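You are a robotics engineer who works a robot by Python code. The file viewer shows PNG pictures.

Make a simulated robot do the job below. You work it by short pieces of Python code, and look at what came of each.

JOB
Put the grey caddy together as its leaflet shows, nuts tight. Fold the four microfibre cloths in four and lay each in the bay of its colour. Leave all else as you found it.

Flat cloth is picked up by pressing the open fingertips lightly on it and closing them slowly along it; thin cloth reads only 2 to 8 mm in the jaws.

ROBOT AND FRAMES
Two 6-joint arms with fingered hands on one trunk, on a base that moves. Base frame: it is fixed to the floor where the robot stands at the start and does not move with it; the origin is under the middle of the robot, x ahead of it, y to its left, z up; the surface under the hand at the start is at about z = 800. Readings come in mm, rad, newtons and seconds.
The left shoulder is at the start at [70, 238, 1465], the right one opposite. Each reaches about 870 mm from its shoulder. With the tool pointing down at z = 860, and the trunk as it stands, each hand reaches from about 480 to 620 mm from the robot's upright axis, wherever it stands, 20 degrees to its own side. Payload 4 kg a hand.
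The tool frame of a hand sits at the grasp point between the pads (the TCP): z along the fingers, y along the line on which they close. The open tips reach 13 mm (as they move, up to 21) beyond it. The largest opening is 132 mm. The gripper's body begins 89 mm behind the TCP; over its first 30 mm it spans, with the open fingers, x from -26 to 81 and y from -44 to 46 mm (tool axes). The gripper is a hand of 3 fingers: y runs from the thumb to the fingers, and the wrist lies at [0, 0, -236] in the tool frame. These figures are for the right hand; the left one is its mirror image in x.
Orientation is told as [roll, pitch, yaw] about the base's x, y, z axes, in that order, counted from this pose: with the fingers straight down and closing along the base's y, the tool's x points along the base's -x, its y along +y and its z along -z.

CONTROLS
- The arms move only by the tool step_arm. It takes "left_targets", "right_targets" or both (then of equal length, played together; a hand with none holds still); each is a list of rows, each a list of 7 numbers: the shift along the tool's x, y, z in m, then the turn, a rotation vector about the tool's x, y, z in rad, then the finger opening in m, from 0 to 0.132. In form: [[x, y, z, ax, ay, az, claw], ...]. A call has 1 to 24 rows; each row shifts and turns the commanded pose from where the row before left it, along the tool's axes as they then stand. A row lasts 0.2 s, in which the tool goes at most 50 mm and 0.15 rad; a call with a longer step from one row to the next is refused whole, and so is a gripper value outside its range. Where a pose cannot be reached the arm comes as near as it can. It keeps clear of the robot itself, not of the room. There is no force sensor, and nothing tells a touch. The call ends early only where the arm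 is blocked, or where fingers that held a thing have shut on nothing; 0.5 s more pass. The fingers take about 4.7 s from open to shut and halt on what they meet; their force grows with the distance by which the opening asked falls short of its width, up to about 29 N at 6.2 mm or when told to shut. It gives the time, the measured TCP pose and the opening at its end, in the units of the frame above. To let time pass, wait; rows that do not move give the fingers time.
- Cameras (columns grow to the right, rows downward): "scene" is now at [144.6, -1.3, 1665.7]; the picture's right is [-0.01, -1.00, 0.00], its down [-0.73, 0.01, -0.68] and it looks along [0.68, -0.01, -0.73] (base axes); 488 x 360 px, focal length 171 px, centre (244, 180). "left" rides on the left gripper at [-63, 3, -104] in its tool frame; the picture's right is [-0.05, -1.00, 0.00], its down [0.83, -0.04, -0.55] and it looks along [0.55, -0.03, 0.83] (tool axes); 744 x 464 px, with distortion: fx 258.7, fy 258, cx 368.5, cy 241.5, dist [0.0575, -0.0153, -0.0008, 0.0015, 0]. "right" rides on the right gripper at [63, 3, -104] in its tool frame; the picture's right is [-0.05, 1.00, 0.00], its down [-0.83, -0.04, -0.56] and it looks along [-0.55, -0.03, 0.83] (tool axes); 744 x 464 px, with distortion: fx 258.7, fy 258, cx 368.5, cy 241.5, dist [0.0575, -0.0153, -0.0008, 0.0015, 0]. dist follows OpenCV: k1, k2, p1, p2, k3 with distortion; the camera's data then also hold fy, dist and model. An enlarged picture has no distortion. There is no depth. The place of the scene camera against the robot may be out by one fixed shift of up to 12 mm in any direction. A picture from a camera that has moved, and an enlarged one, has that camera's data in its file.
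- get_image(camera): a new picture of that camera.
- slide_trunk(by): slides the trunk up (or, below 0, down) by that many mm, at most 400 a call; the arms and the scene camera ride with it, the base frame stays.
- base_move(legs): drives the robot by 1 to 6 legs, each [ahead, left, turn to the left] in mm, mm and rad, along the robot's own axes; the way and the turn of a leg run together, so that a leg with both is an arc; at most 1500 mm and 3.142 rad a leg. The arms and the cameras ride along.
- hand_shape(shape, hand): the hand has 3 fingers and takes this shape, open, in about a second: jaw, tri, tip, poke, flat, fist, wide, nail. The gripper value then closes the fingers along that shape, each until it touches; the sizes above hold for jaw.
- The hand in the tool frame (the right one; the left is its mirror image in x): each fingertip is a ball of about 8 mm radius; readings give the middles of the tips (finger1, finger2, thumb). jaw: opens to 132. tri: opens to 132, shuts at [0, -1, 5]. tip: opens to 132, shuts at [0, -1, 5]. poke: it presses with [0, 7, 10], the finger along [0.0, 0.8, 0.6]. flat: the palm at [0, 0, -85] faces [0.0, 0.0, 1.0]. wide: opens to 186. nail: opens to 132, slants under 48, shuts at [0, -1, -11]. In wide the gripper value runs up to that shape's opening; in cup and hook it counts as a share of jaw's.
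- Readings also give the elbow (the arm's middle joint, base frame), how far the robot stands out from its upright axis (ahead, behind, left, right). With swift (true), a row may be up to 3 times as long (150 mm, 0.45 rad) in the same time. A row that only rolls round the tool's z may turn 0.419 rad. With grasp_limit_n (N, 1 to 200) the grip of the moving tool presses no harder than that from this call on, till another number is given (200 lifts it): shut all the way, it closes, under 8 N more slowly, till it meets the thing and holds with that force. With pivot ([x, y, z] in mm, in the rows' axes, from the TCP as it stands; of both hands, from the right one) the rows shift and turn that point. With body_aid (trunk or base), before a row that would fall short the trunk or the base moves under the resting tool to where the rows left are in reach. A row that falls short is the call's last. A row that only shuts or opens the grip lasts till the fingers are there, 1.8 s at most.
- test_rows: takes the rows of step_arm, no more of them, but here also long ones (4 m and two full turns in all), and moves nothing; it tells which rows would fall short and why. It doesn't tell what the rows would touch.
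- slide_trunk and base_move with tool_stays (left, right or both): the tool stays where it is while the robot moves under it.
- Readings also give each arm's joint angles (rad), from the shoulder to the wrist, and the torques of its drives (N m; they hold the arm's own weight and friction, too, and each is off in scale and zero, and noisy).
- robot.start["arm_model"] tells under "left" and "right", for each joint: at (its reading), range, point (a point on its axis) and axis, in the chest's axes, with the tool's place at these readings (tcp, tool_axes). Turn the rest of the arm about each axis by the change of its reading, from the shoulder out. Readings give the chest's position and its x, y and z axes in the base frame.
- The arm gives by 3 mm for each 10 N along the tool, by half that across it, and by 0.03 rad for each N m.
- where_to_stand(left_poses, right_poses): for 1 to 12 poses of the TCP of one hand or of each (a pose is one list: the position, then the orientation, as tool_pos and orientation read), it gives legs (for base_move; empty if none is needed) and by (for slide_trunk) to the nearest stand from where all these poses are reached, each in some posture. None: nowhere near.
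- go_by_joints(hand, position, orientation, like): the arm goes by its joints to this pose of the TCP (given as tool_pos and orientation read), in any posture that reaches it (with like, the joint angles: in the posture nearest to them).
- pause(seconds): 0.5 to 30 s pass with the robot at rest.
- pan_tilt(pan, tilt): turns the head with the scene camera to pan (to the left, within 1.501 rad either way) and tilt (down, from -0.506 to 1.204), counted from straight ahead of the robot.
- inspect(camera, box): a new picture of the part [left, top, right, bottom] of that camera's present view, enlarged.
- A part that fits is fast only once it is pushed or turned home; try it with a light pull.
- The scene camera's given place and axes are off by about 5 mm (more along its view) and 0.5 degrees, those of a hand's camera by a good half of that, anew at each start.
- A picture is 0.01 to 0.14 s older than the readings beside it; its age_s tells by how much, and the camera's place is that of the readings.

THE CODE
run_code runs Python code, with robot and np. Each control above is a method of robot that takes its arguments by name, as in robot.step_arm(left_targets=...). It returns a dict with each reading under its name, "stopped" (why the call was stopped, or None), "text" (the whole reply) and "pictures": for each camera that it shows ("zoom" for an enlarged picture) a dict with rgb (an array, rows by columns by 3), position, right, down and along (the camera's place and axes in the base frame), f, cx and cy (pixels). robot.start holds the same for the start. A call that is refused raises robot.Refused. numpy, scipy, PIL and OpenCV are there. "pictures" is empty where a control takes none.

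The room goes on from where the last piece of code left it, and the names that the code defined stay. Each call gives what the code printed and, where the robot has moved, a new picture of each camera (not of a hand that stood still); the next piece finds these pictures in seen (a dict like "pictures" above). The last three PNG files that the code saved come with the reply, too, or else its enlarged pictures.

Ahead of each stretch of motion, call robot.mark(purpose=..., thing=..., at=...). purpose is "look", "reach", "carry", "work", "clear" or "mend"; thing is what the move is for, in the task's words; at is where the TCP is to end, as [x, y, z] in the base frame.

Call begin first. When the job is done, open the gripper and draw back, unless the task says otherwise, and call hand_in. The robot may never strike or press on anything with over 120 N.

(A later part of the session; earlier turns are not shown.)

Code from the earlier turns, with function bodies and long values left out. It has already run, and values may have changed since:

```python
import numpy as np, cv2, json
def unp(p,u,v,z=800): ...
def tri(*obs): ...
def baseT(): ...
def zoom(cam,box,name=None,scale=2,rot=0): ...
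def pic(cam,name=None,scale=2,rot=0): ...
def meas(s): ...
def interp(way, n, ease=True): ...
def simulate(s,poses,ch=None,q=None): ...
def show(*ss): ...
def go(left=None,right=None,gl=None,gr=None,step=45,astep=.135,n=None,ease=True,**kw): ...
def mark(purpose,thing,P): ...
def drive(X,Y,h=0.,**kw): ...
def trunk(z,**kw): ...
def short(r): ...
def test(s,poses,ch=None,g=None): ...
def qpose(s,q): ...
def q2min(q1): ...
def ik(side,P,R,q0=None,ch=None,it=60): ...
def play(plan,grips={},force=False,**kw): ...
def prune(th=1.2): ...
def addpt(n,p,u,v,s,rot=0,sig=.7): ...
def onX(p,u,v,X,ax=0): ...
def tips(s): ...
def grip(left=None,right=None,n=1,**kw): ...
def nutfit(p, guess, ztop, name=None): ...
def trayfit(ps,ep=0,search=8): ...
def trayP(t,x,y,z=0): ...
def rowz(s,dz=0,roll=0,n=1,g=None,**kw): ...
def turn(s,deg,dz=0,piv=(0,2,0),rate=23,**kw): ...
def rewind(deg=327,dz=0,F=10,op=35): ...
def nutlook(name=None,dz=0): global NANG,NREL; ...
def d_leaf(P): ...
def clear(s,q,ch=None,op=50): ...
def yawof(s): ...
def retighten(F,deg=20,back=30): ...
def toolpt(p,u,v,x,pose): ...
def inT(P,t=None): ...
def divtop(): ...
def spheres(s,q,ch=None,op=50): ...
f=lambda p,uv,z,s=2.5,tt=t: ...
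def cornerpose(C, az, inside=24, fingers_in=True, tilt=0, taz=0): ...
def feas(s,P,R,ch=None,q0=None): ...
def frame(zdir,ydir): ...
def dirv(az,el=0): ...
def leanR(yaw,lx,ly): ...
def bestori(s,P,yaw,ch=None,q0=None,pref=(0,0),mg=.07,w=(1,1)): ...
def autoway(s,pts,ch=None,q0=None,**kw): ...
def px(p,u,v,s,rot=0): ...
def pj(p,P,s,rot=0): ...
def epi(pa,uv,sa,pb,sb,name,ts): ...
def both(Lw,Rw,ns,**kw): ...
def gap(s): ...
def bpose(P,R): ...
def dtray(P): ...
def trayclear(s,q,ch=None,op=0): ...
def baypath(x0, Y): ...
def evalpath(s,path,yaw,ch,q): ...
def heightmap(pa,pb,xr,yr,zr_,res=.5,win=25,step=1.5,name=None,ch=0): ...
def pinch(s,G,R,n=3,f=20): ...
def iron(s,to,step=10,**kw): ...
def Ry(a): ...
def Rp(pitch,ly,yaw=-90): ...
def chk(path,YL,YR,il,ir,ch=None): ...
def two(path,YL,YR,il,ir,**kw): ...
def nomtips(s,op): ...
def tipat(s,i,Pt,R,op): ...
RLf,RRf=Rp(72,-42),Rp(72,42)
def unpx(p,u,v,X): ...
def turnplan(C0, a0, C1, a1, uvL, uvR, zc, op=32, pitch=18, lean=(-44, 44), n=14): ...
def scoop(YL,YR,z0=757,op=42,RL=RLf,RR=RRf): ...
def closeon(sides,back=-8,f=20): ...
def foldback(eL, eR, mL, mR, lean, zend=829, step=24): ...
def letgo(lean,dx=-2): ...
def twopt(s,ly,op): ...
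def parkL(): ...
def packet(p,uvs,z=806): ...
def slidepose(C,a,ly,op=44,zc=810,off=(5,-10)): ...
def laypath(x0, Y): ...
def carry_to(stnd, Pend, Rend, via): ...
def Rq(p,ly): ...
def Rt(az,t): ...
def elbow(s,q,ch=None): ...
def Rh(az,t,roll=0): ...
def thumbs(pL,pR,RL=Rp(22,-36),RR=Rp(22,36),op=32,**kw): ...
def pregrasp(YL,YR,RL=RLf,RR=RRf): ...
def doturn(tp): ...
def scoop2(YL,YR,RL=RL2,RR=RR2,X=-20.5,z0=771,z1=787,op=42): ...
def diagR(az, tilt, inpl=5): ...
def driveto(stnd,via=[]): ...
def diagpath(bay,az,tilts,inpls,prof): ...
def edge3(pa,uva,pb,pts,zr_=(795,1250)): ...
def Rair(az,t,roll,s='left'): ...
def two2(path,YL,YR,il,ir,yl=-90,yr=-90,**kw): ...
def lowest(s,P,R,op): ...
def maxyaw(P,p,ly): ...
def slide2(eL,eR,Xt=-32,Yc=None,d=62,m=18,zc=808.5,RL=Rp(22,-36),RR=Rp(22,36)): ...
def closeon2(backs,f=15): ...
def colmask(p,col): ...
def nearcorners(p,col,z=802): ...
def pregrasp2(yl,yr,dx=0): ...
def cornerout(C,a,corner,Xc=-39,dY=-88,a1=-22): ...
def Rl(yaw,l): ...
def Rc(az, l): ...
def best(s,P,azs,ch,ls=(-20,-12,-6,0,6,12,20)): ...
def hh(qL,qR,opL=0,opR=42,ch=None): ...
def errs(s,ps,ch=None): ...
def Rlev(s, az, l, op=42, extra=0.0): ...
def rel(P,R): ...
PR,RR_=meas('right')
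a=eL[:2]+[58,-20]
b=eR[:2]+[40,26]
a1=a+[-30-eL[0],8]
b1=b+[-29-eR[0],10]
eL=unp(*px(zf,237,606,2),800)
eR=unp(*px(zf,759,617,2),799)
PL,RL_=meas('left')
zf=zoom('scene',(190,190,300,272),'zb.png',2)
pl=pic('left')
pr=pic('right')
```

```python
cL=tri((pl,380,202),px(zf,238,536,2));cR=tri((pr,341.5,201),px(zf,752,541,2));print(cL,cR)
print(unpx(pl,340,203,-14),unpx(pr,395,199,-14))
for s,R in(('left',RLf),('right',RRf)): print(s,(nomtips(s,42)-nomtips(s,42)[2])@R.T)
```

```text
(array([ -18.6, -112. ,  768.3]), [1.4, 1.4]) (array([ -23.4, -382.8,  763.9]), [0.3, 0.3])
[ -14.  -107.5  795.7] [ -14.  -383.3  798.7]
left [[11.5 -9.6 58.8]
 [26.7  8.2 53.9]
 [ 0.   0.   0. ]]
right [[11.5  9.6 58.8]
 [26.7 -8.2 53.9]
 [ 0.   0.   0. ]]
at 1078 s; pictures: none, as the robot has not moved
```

```python
def scoopd(YL,YR,z0=753,op=47,RL=RLf,RR=RRf,Xd=-8):
    def pts(Y,sg): return [(-30,Y+sg*24,z0),(Xd,Y+sg*5,z0),(Xd,Y,z0+7),(-17.5,Y,768),(-19,Y,778),(-21,Y,787)]
    a={'left':[(tipat('left',2,p,RL,op),RL) for p in pts(YL,1)],'right':[(tipat('right',2,p,RR,op),RR) for p in pts(YR,-1)]}
    plan={s:interp([meas(s)]+w[:2],4,False)+w[2:] for s,w in a.items()}
    return play(plan,{s:[op]*6+[45,42] for s in a})
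mark('reach','blue cloth',[-10,-370,815])
scoopd(-109-13,-383+13)
zf=zoom('scene',(190,190,300,272),'zb.png',2);zl=zoom('left',(270,120,490,290),'zl.png',1.3);zr=zoom('right',(250,120,470,290),'zr.png',1.3)
```

```text
at 1080 s; pictures: scene, right, left, zb.png, zl.png, zr.png
```

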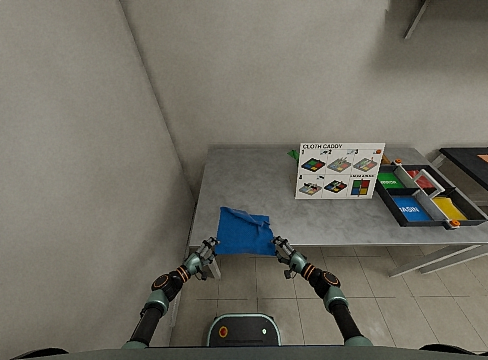

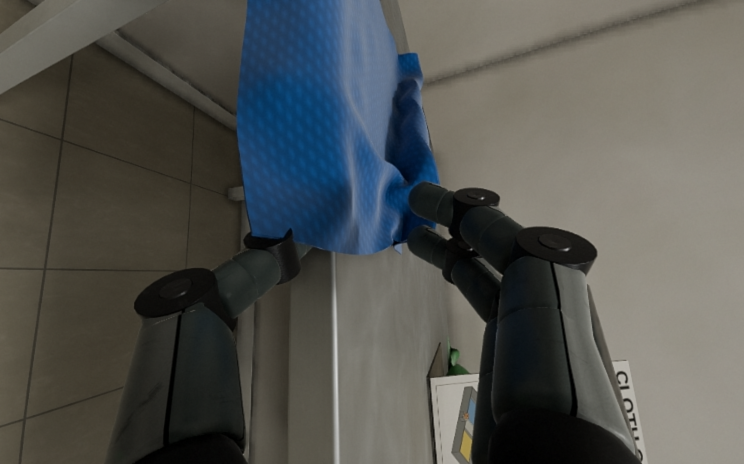

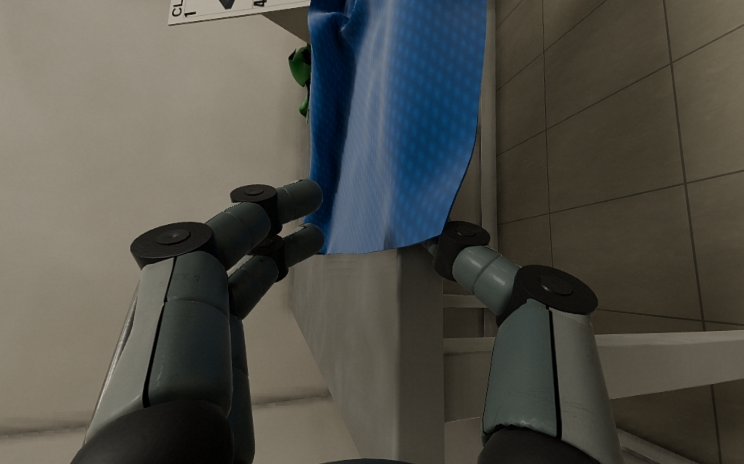

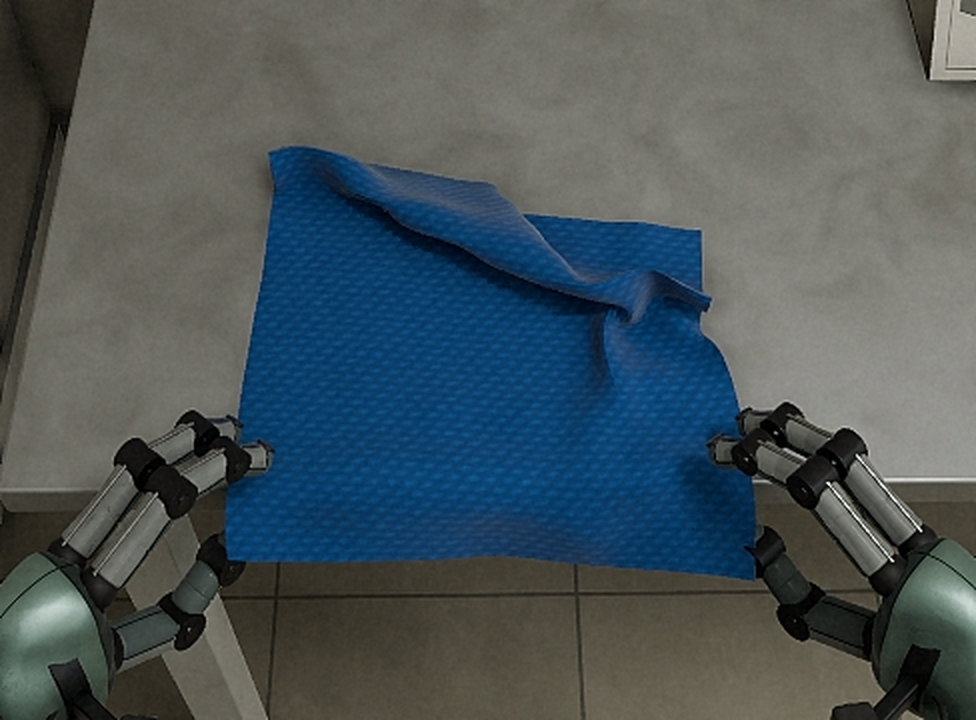

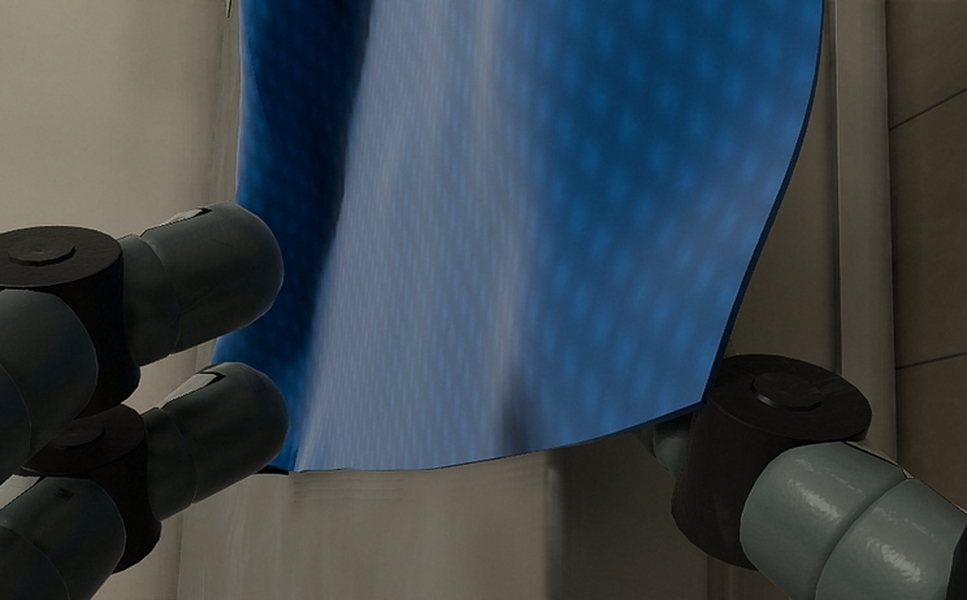

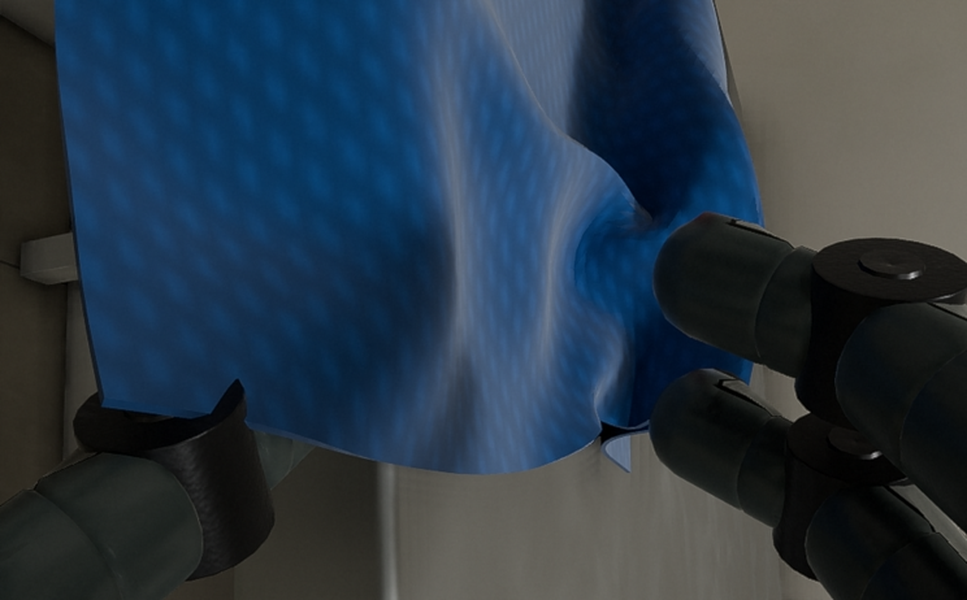

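```python
cL=tri(px(zl,705,402,1.3),px(zf,227,560,2));cR=tri(px(zr,102,406,1.3),px(zf,755,579,2));print(cL,cR);show();print(tips('left'),tips('right'))
```

```text
(array([ -41.2, -113.2,  799. ]), [0.6, 0.6]) (array([ -50.4, -377.3,  789.2]), [0.3, 0.3])
left [ -14.3 -119.1  819.6] rpy [  76.8  -11.8 -130.5] grip 42.6 q [-0.28, 0.09, 1.27, 1.94, -0.79, -1.95]
right [ -13.7 -372.5  819. ] rpy [ 76.5  12.2 -49.3] grip 42.0 q [-0.26, 0.13, 1.26, 1.96, -0.82, -1.93]
[[  -9.7 -132.5  848.5]
 [   5.1 -113.3  842.7]
 [ -20.5 -122.2  790.4]] [[  -9.  -360.5  847.8]
 [   7.3 -376.9  842.6]
 [ -20.9 -369.6  789.5]]
at 1080 s; pictures: none, as the robot has not moved
```

```python
closeon2(dict(left=-8,right=-17));show()
zf=zoom('scene',(190,190,300,272),'zb.png',2);zl=zoom('left',(300,150,460,290),'zl.png',1.3);zr=zoom('right',(280,150,440,290),'zr.png',1.3)
```

```text
{'left': [20.3, 20.4, 16.1], 'right': [15.3, 13.3, 7.9]}
left [ -22.  -119.1  813.1] rpy [  76.8  -11.8 -130.5] grip 0.0 q [-0.29, 0.09, 1.25, 1.97, -0.8, -1.99]
right [ -30.6 -372.5  812.5] rpy [ 76.5  12.2 -49.3] grip 0.0 q [-0.3, 0.13, 1.25, 1.99, -0.83, -1.98]
at 1084 s; pictures: scene, right, left, zb.png, zl.png, zr.png
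```

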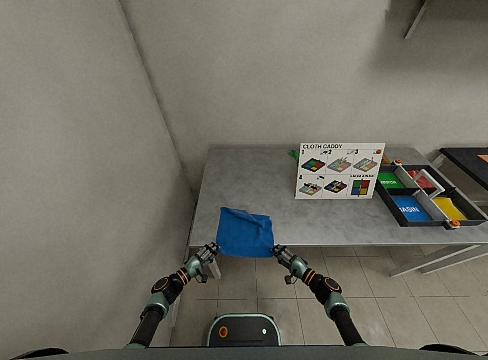

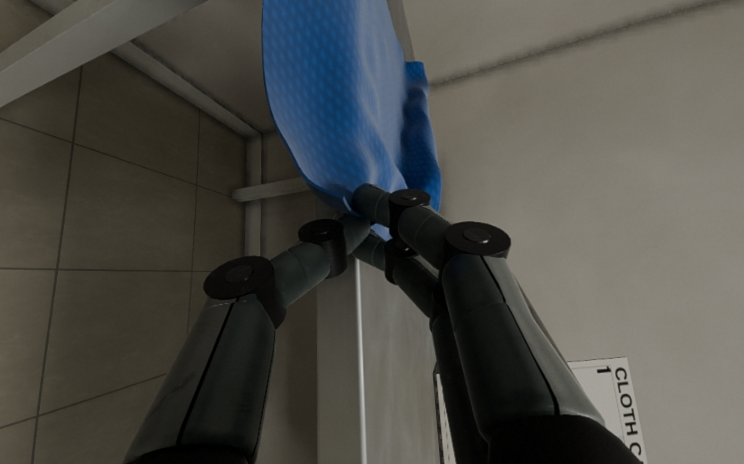

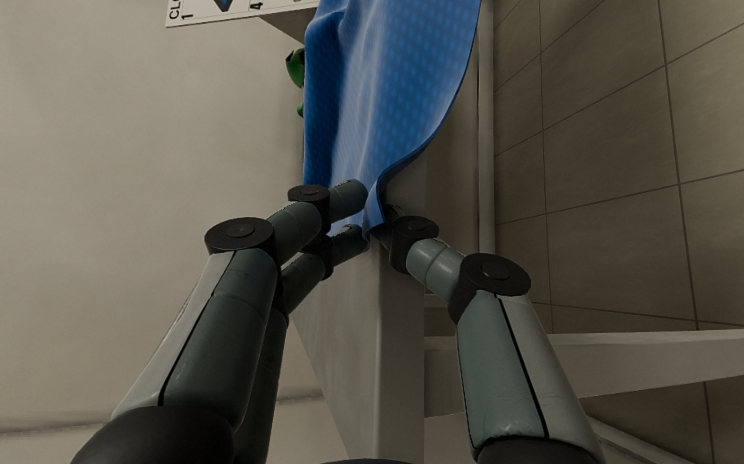

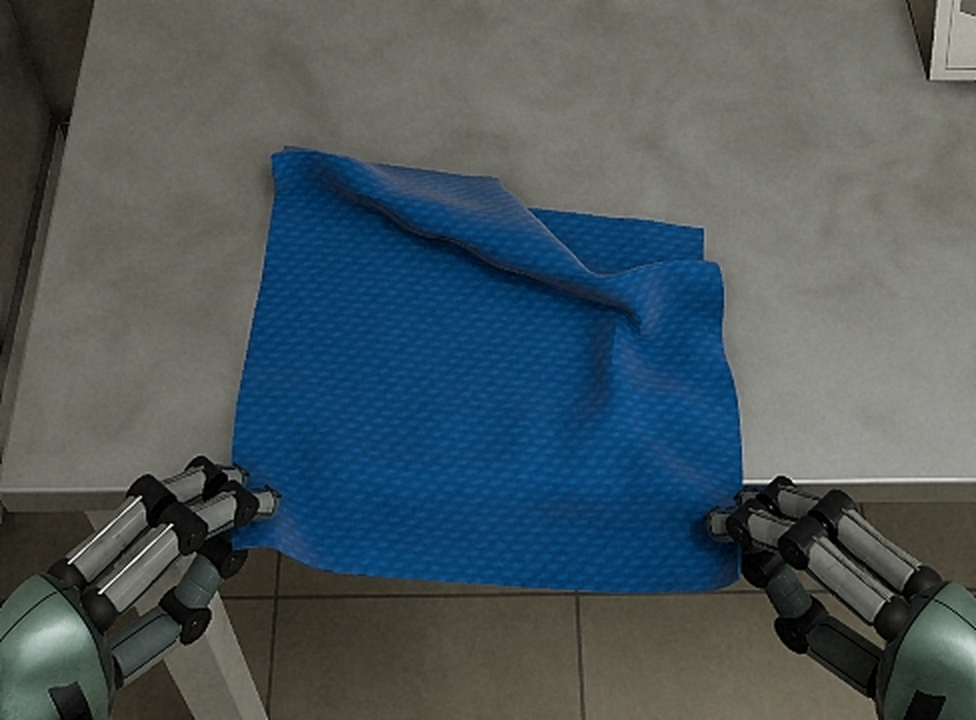

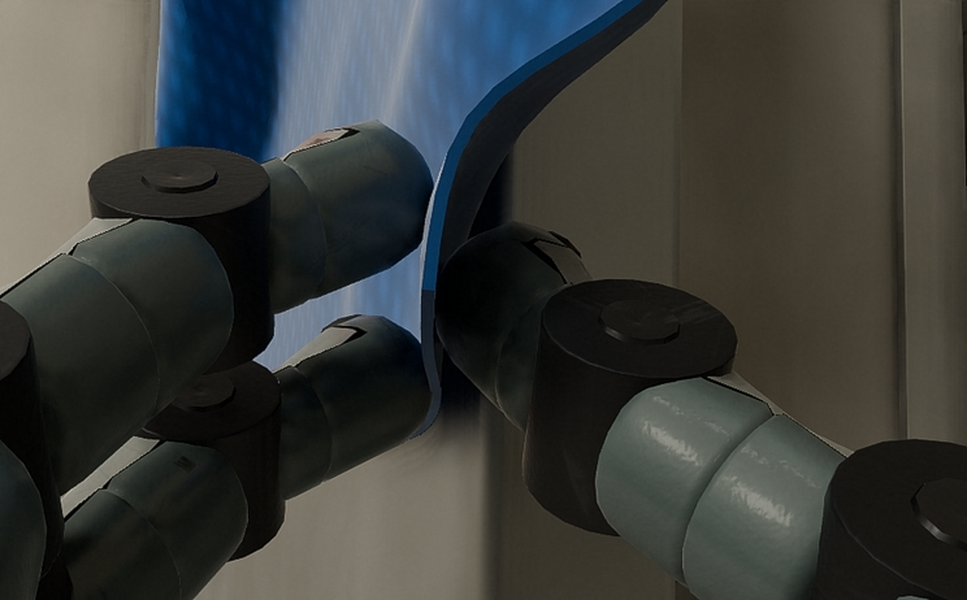

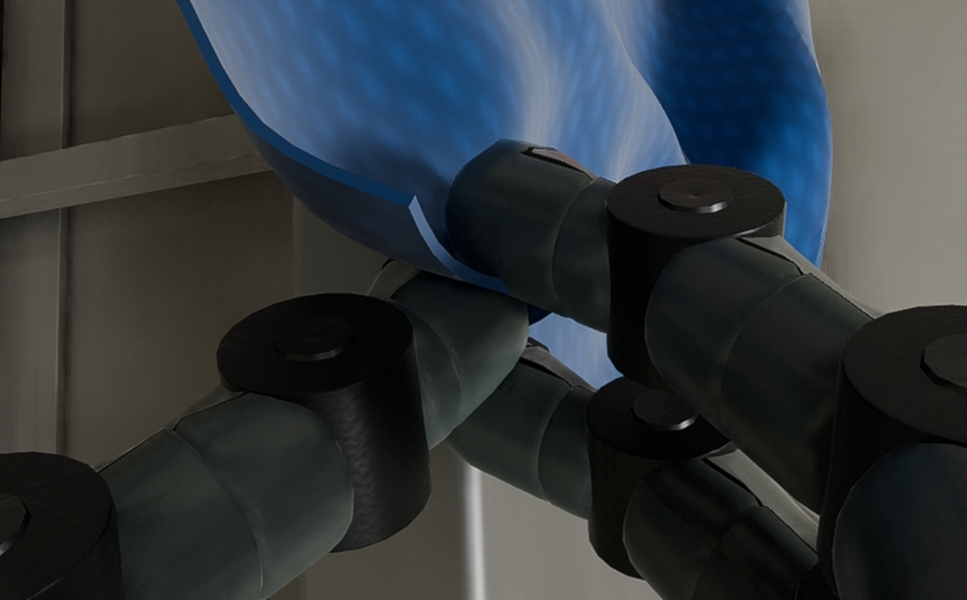

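```python
PR,RR_=meas('right');mark('mend','blue cloth',PR+[0,8,0])
go(right=[(PR+[0,0,-3],RR_)],n=3,gr=[8,14,18],ease=False)
go(right=[(PR+[1,8.5,-2],RR_)],n=2,gr=[14,11],ease=False)
grip(right=0,grasp_limit_n=15);print(gap('right'),gap('left'))
zr=zoom('right',(280,150,440,290),'zr.png',1.3)
```

```text
[14.3 14.1  8.3] [20.3 20.4 16.1]
at 1088 s; pictures: scene, right, zr.png
```

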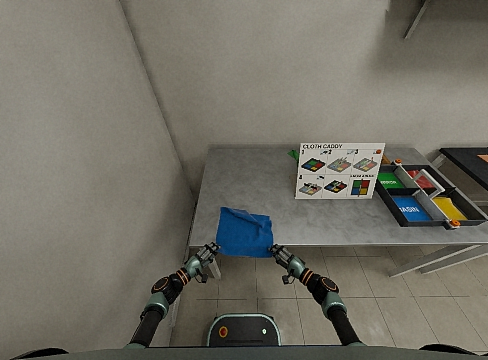

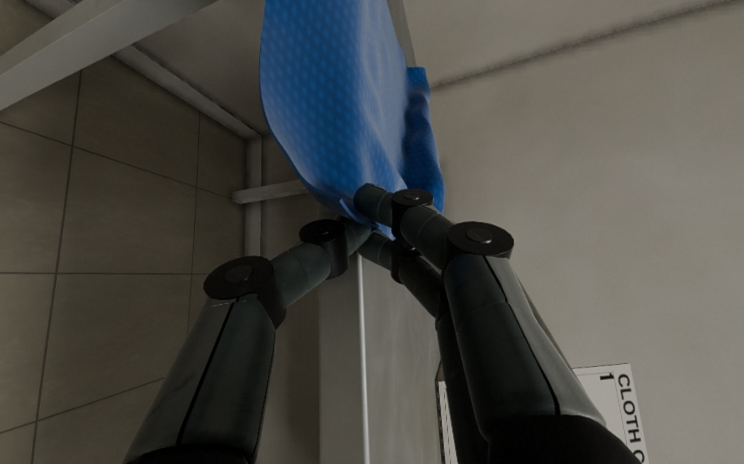

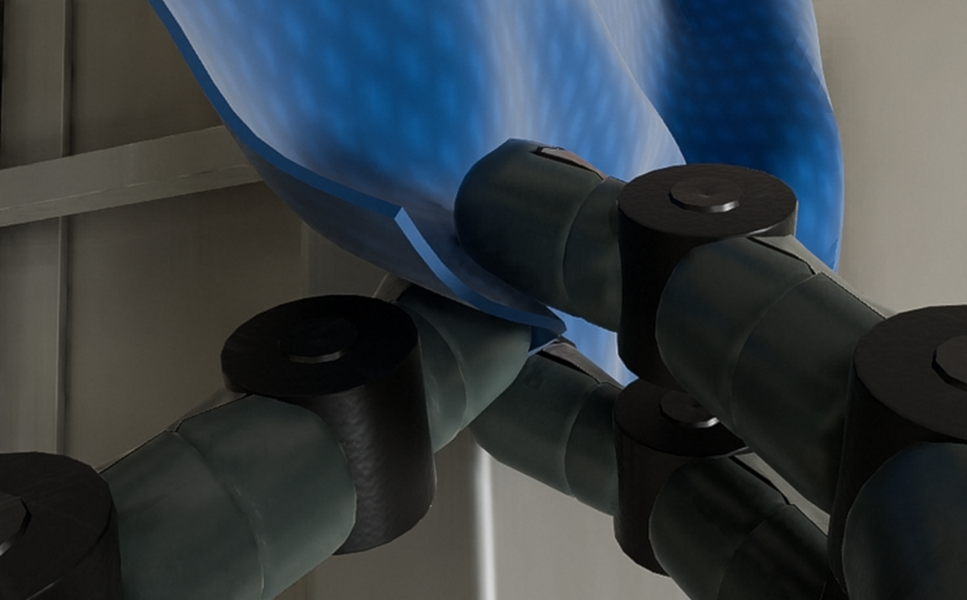

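```python
Yc=baseT()[1];YL,YR=Yc+123.5,Yc-123.5
mark('work','blue cloth',[-50,YR,1075])
two([(-10,880,58),(0,1000,35),(-10,1082,20),(-50,1072,15)],YL,YR,-42,42,step=32);print(gap('left'),gap('right'))
zf=zoom('scene',(190,200,300,300),'zb.png',2)
```

```text
[20.3 20.4 16.1] [13.9 14.1  7.4]
at 1091 s; pictures: scene, right, left, zb.png
```

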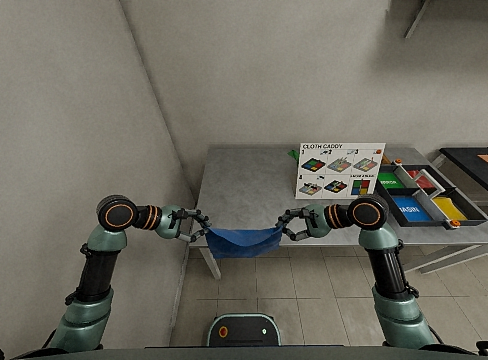

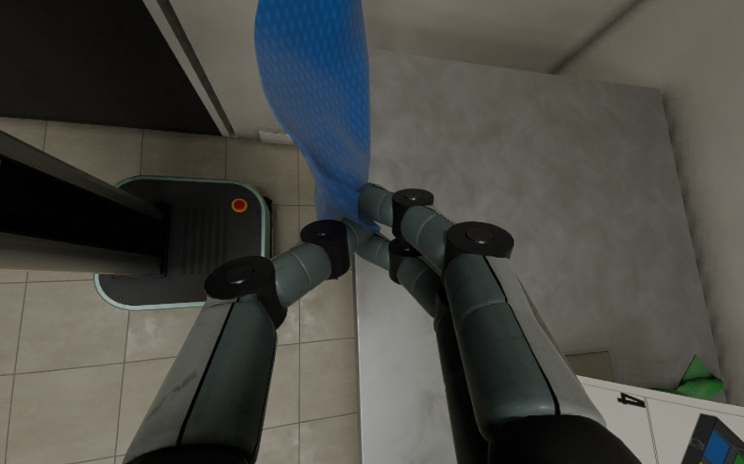

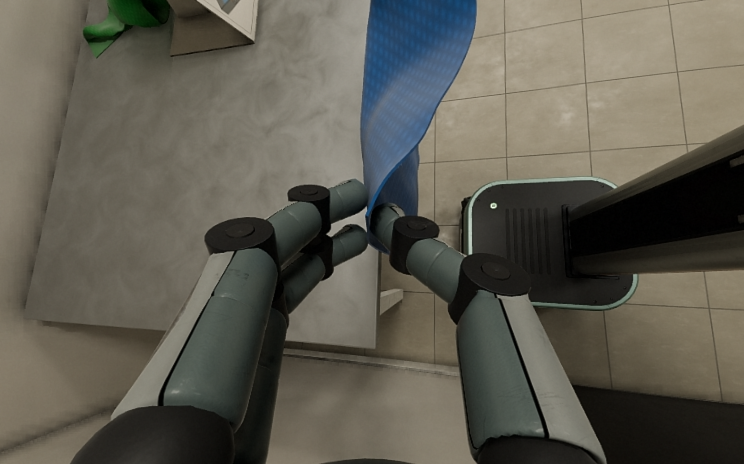

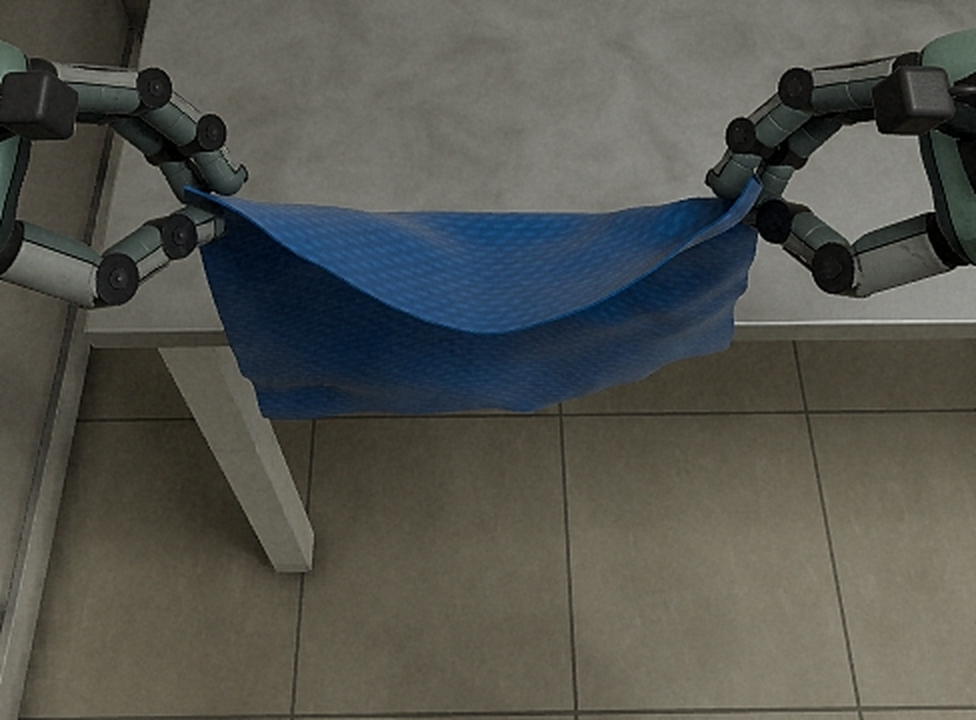

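```python
YL,YR=Yc+127,Yc-127
mark('work','blue cloth',[190,YR,932])
two([(-55,1005,15),(0,985,15),(70,975,20),(130,958,25),(190,932,30)],YL,YR,-42,42,step=30);print(gap('left'),gap('right'))
zf=zoom('scene',(190,180,300,262),'zb.png',2);eL,eR=nearcorners(zf,'blue');print(eL,eR,np.linalg.norm(eL-eR));show()
```

```text
[20.3 20.4 16.1] [13.9 14.1  7.4]
[  31.9 -113.6  802. ] [  47.8 -384.1  802. ] 270.9860099054591
left [ 191.6 -111.   933.3] rpy [  38.3  -35.7 -114.8] grip 0.0 q [0.41, 0.11, 1.19, 0.91, -1.24, -0.38]
right [ 189.7 -364.4  931.7] rpy [ 37.6  35.1 -65.7] grip 0.0 q [0.42, 0.1, 1.18, 0.89, -1.25, -0.38]
at 1094 s; pictures: scene, right, left, zb.png
```

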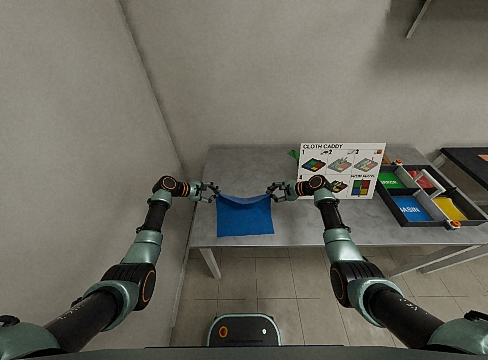

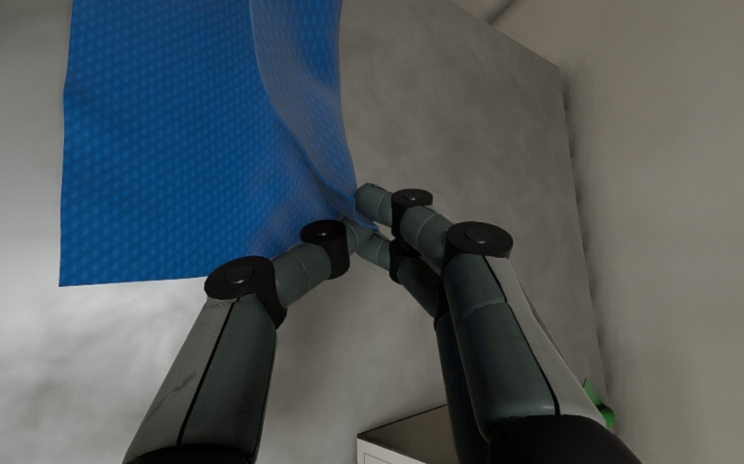

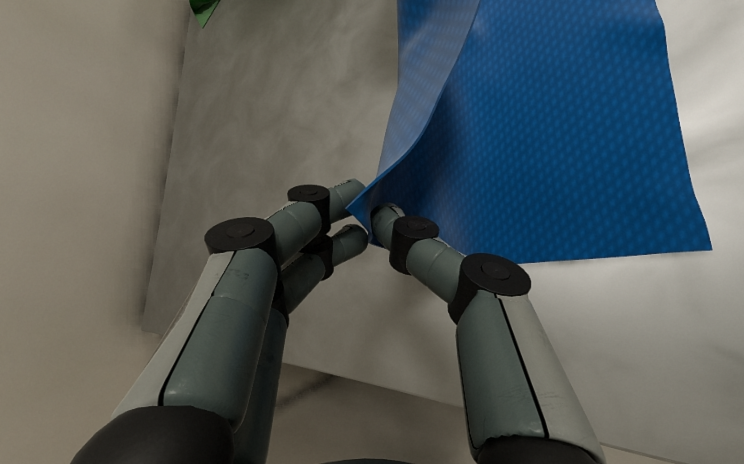

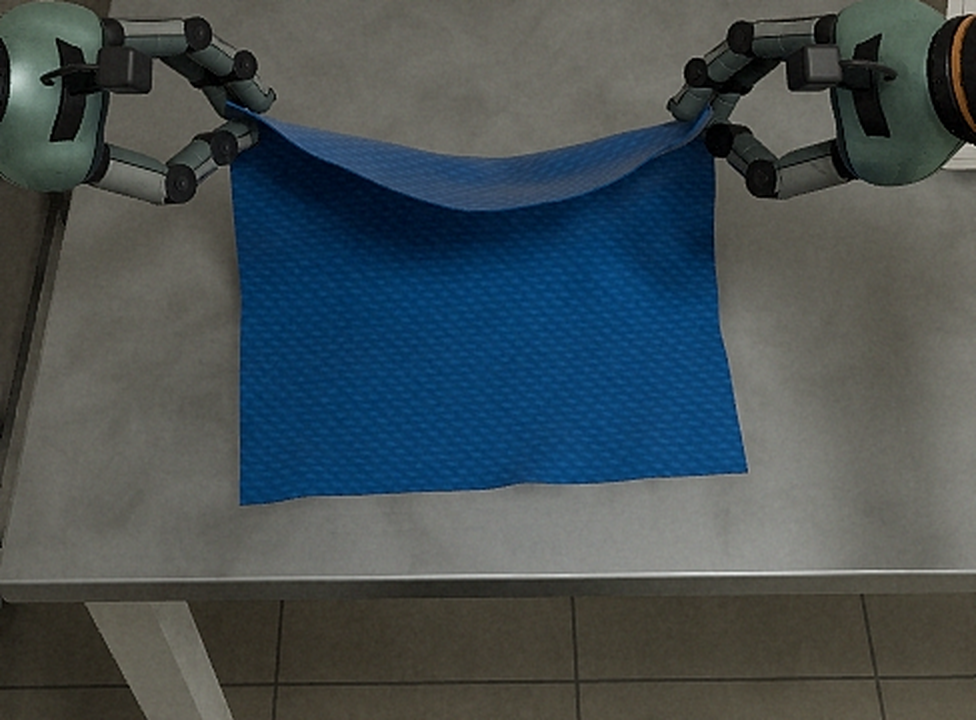

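```python
pl=pic('left');pr=pic('right');e1=unp(pl,712,250,802);e2=unp(pr,59,286,802);print(e1,e2)
eL=(eL+e1)/2;eR=(eR+e2)/2
mark('work','blue cloth',[eR[0]+16,eR[1]+8,831])
foldback(eL,eR,(15,8),(16,8),42,831)
zf=zoom('scene',(190,180,300,262),'zb.png',2)
```

```text
[  34.6 -112.1  802. ] [  48.2 -384.4  802. ]
left [  48.2 -120.6  830.1] rpy [  64.9  -20.6 -127. ] grip 0.0 q [-0.14, 0.09, 1.35, 1.44, -0.76, -1.29]
right [  63.8 -375.8  830.7] rpy [ 64.9  20.9 -52.8] grip 0.0 q [-0.08, 0.13, 1.28, 1.5, -0.79, -1.3]
[20.6 20.4 16.4] [13.3 14.1  6.5]
at 1101 s; pictures: scene, right, left, zb.png
```

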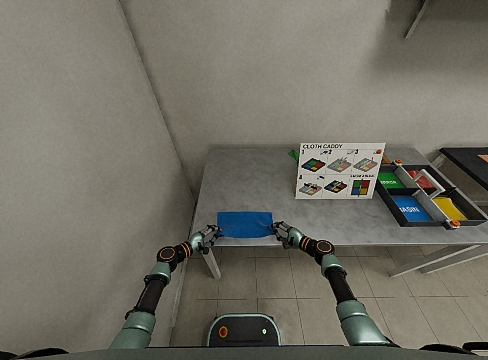

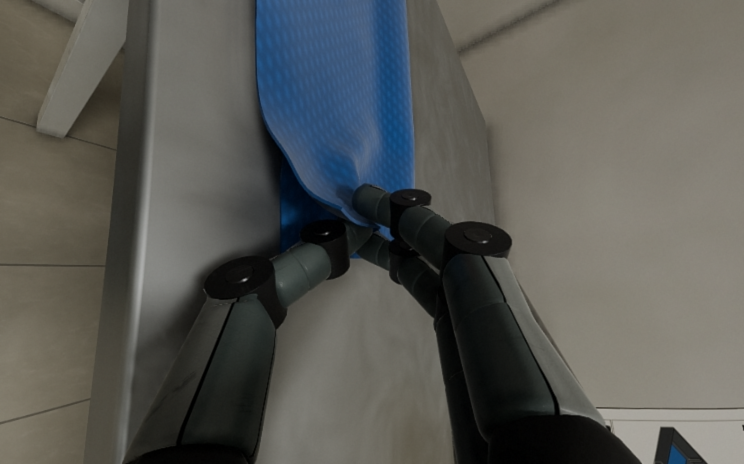

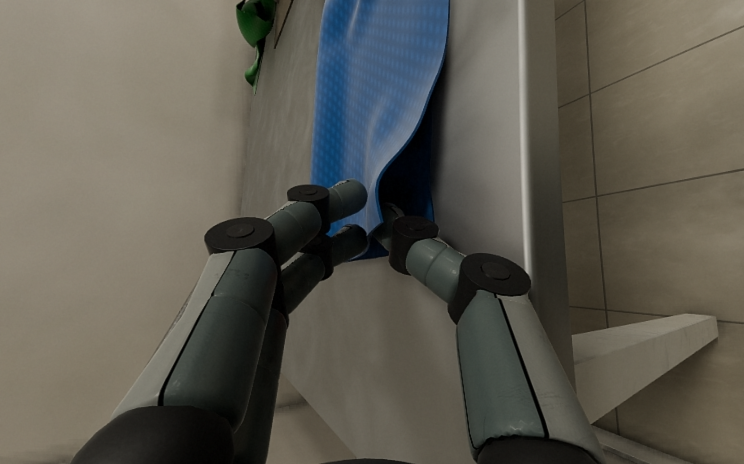

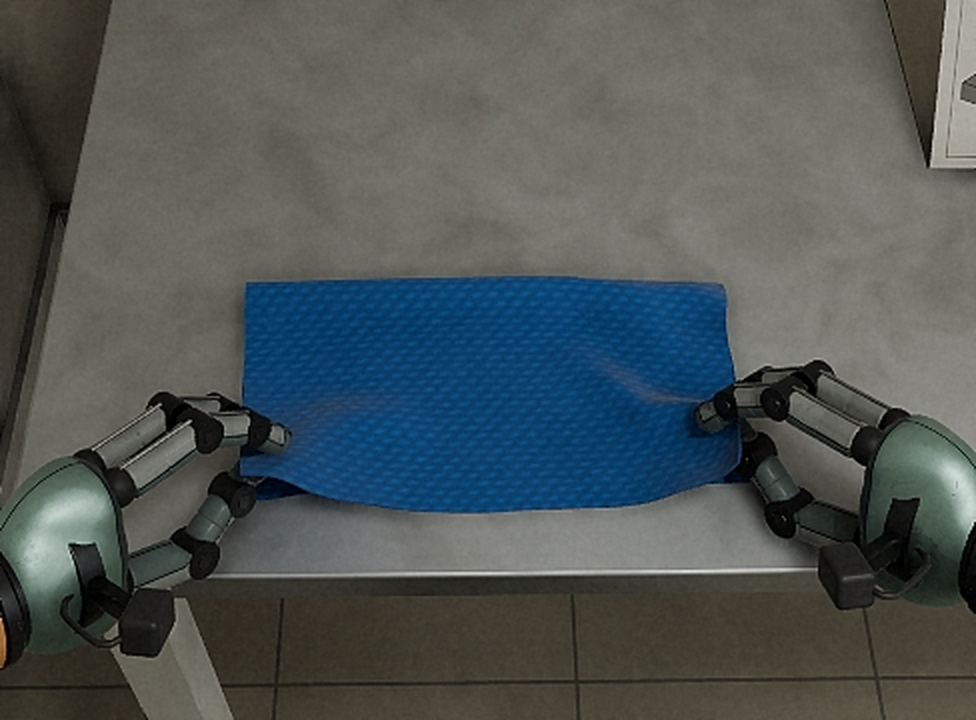

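```python
zl=zoom('left',(300,0,500,280),'zl.png',2);zr=zoom('right',(220,0,440,280),'zr.png',2)
for uv in[(400,510),(480,512),(580,509)]:
    print(uv,[np.round(unp(*px(zf,*uv,2),z)) for z in(806,815,825)])
print(unp(*px(zf,260,499,2),802),unp(*px(zf,735,483,2),802),unp(*px(zf,246,283,2),806),unp(*px(zf,724,285,2),806))
```

```text
(400, 510) [array([  26., -199.,  806.]), array([  22., -199.,  815.]), array([  18., -200.,  825.])]
(480, 512) [array([  24., -241.,  806.]), array([  20., -241.,  815.]), array([  16., -240.,  825.])]
(580, 509) [array([  25., -293.,  806.]), array([  22., -292.,  815.]), array([  17., -292.,  825.])]
[  34.3 -124.1  802. ] [  40.4 -377.   802. ] [ 163.3 -105.3  806. ] [ 159.  -384.8  806. ]
at 1104 s; pictures: zl.png, zr.png
```

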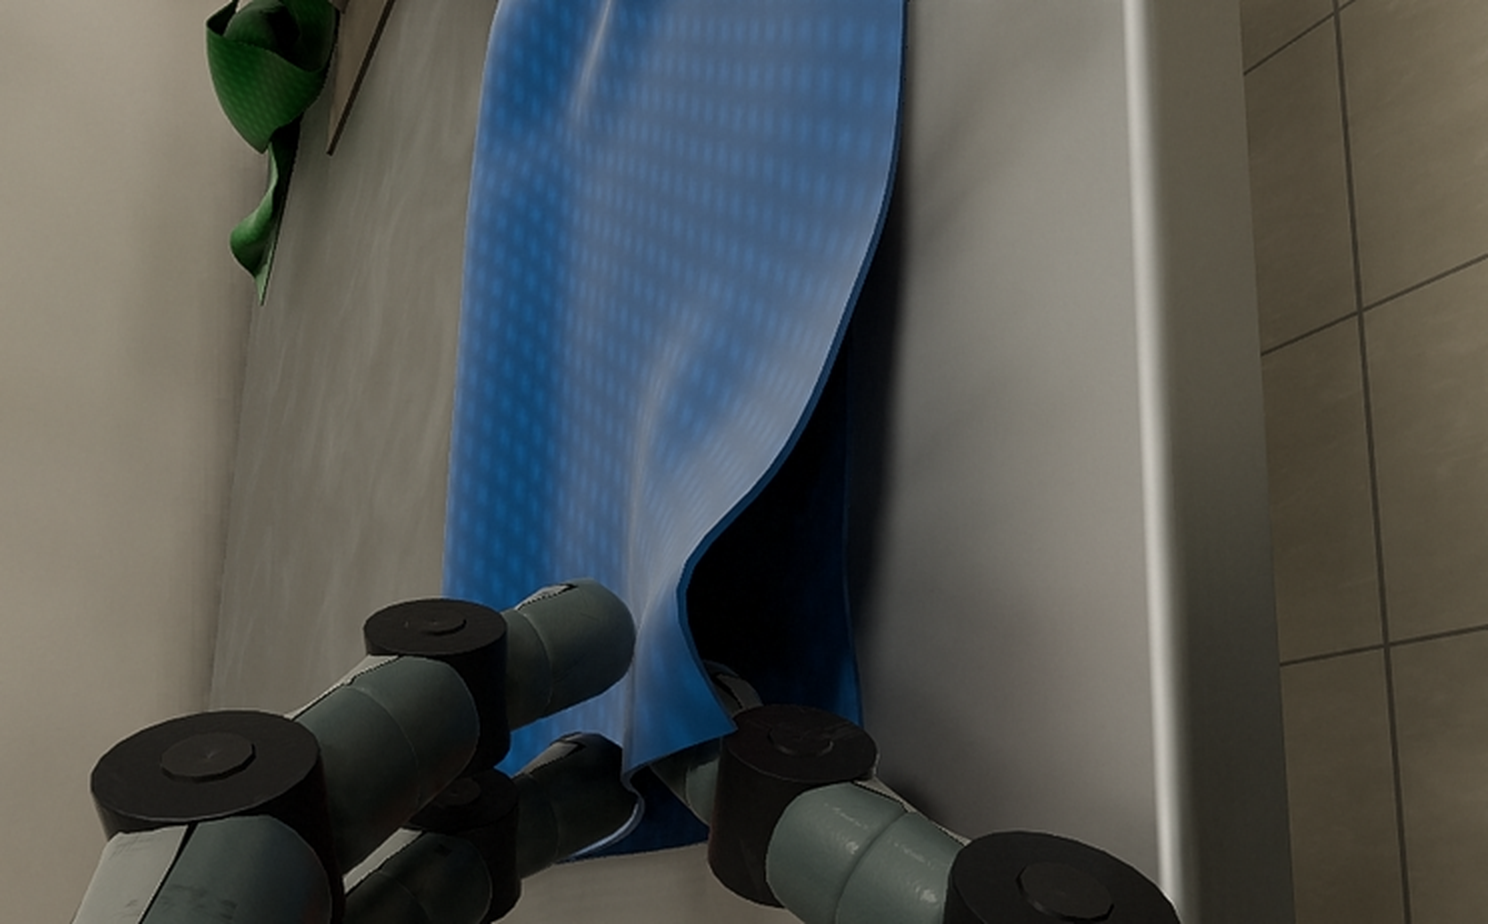

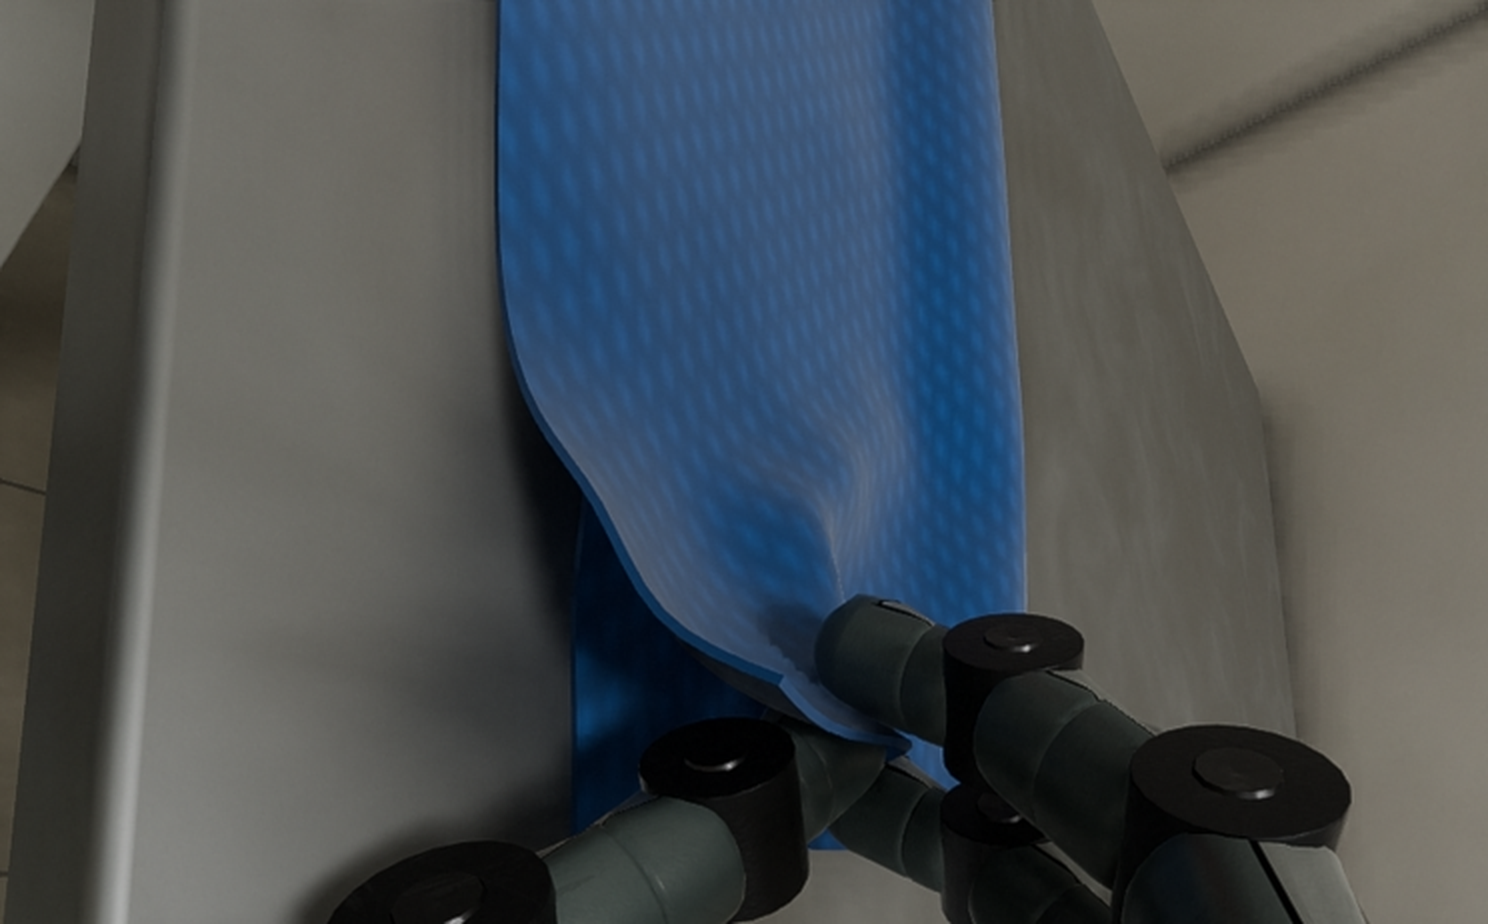

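```python
mark('clear','blue cloth',meas('right')[0]+[-15,-32,40])
letgo(42,dx=3)
zf=zoom('scene',(190,180,300,262),'zb.png',2)
```

```text
at 1108 s; pictures: scene, right, left, zb.png
```

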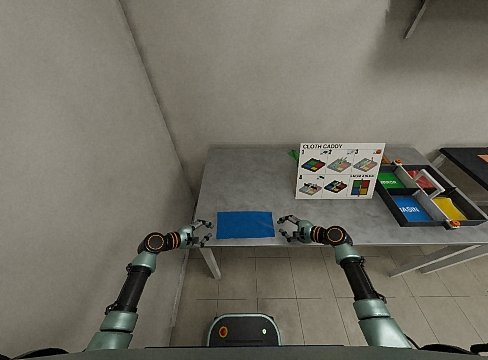

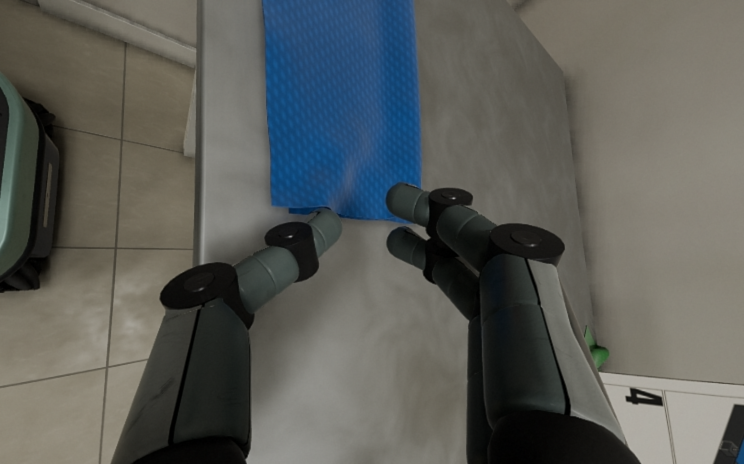

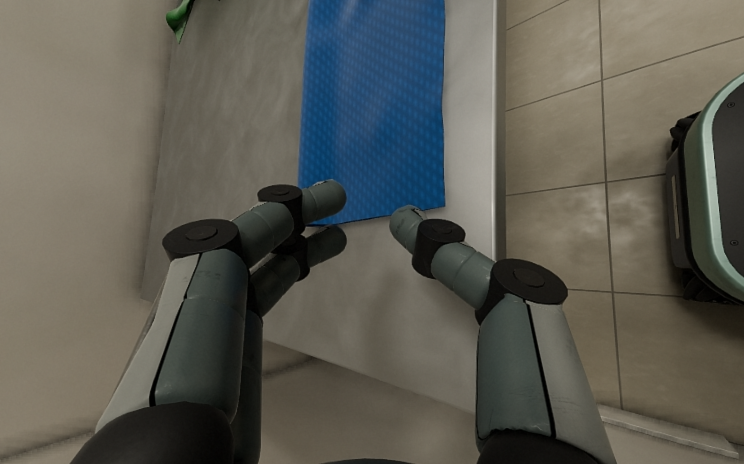

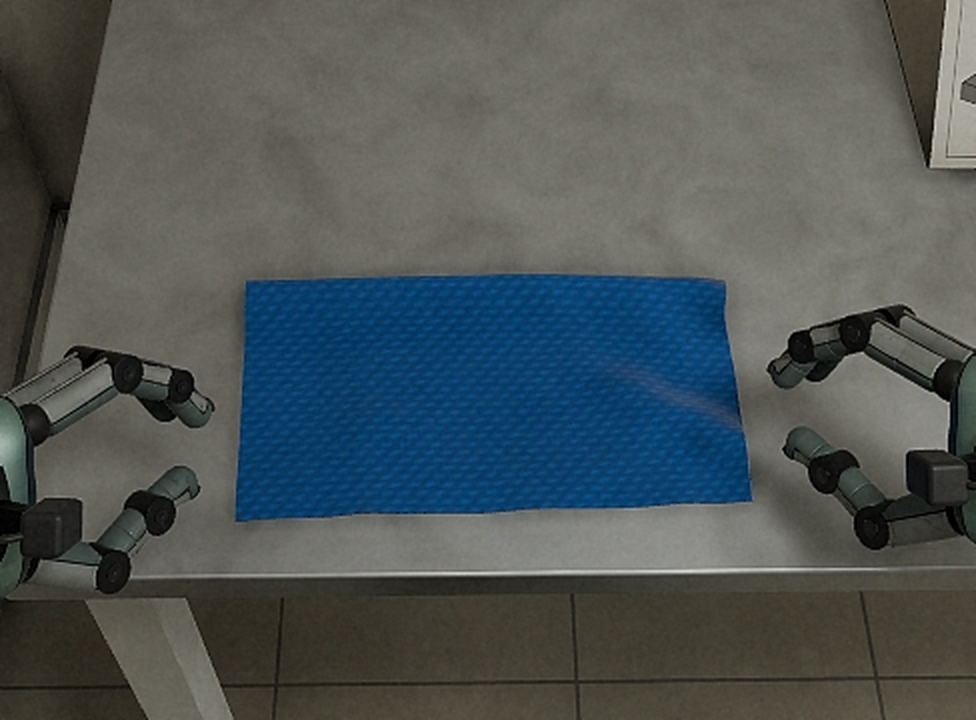

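```python
C,a,_=packet(zf,[(236,521),(752,501),(725,282),(246,281)],z=804)
tp=turnplan(C,a+90,[-31+135,baseT()[1]],180,(72,-38),(-58,40),811,lean=(-44,36),pitch=20)
for s in tp: print(s,simulate(s,tp[s])[:2])
mark('work','blue cloth',tp['right'][-1][0]);doturn(tp)
zf=zoom('scene',(190,180,300,262),'zb.png',2)
```

```text
[[21.0, -113.0], [29.0, -384.0], [162.0, -386.0], [166.0, -105.0]] centre [  94.7 -247.   804. ] angle 0.9 size 139 276
left (0.04009115168839221, 0.09213233419078797)
right (0.0809383719546081, 0.09972105359501222)
at 1113 s; pictures: scene, right, left, zb.png
```

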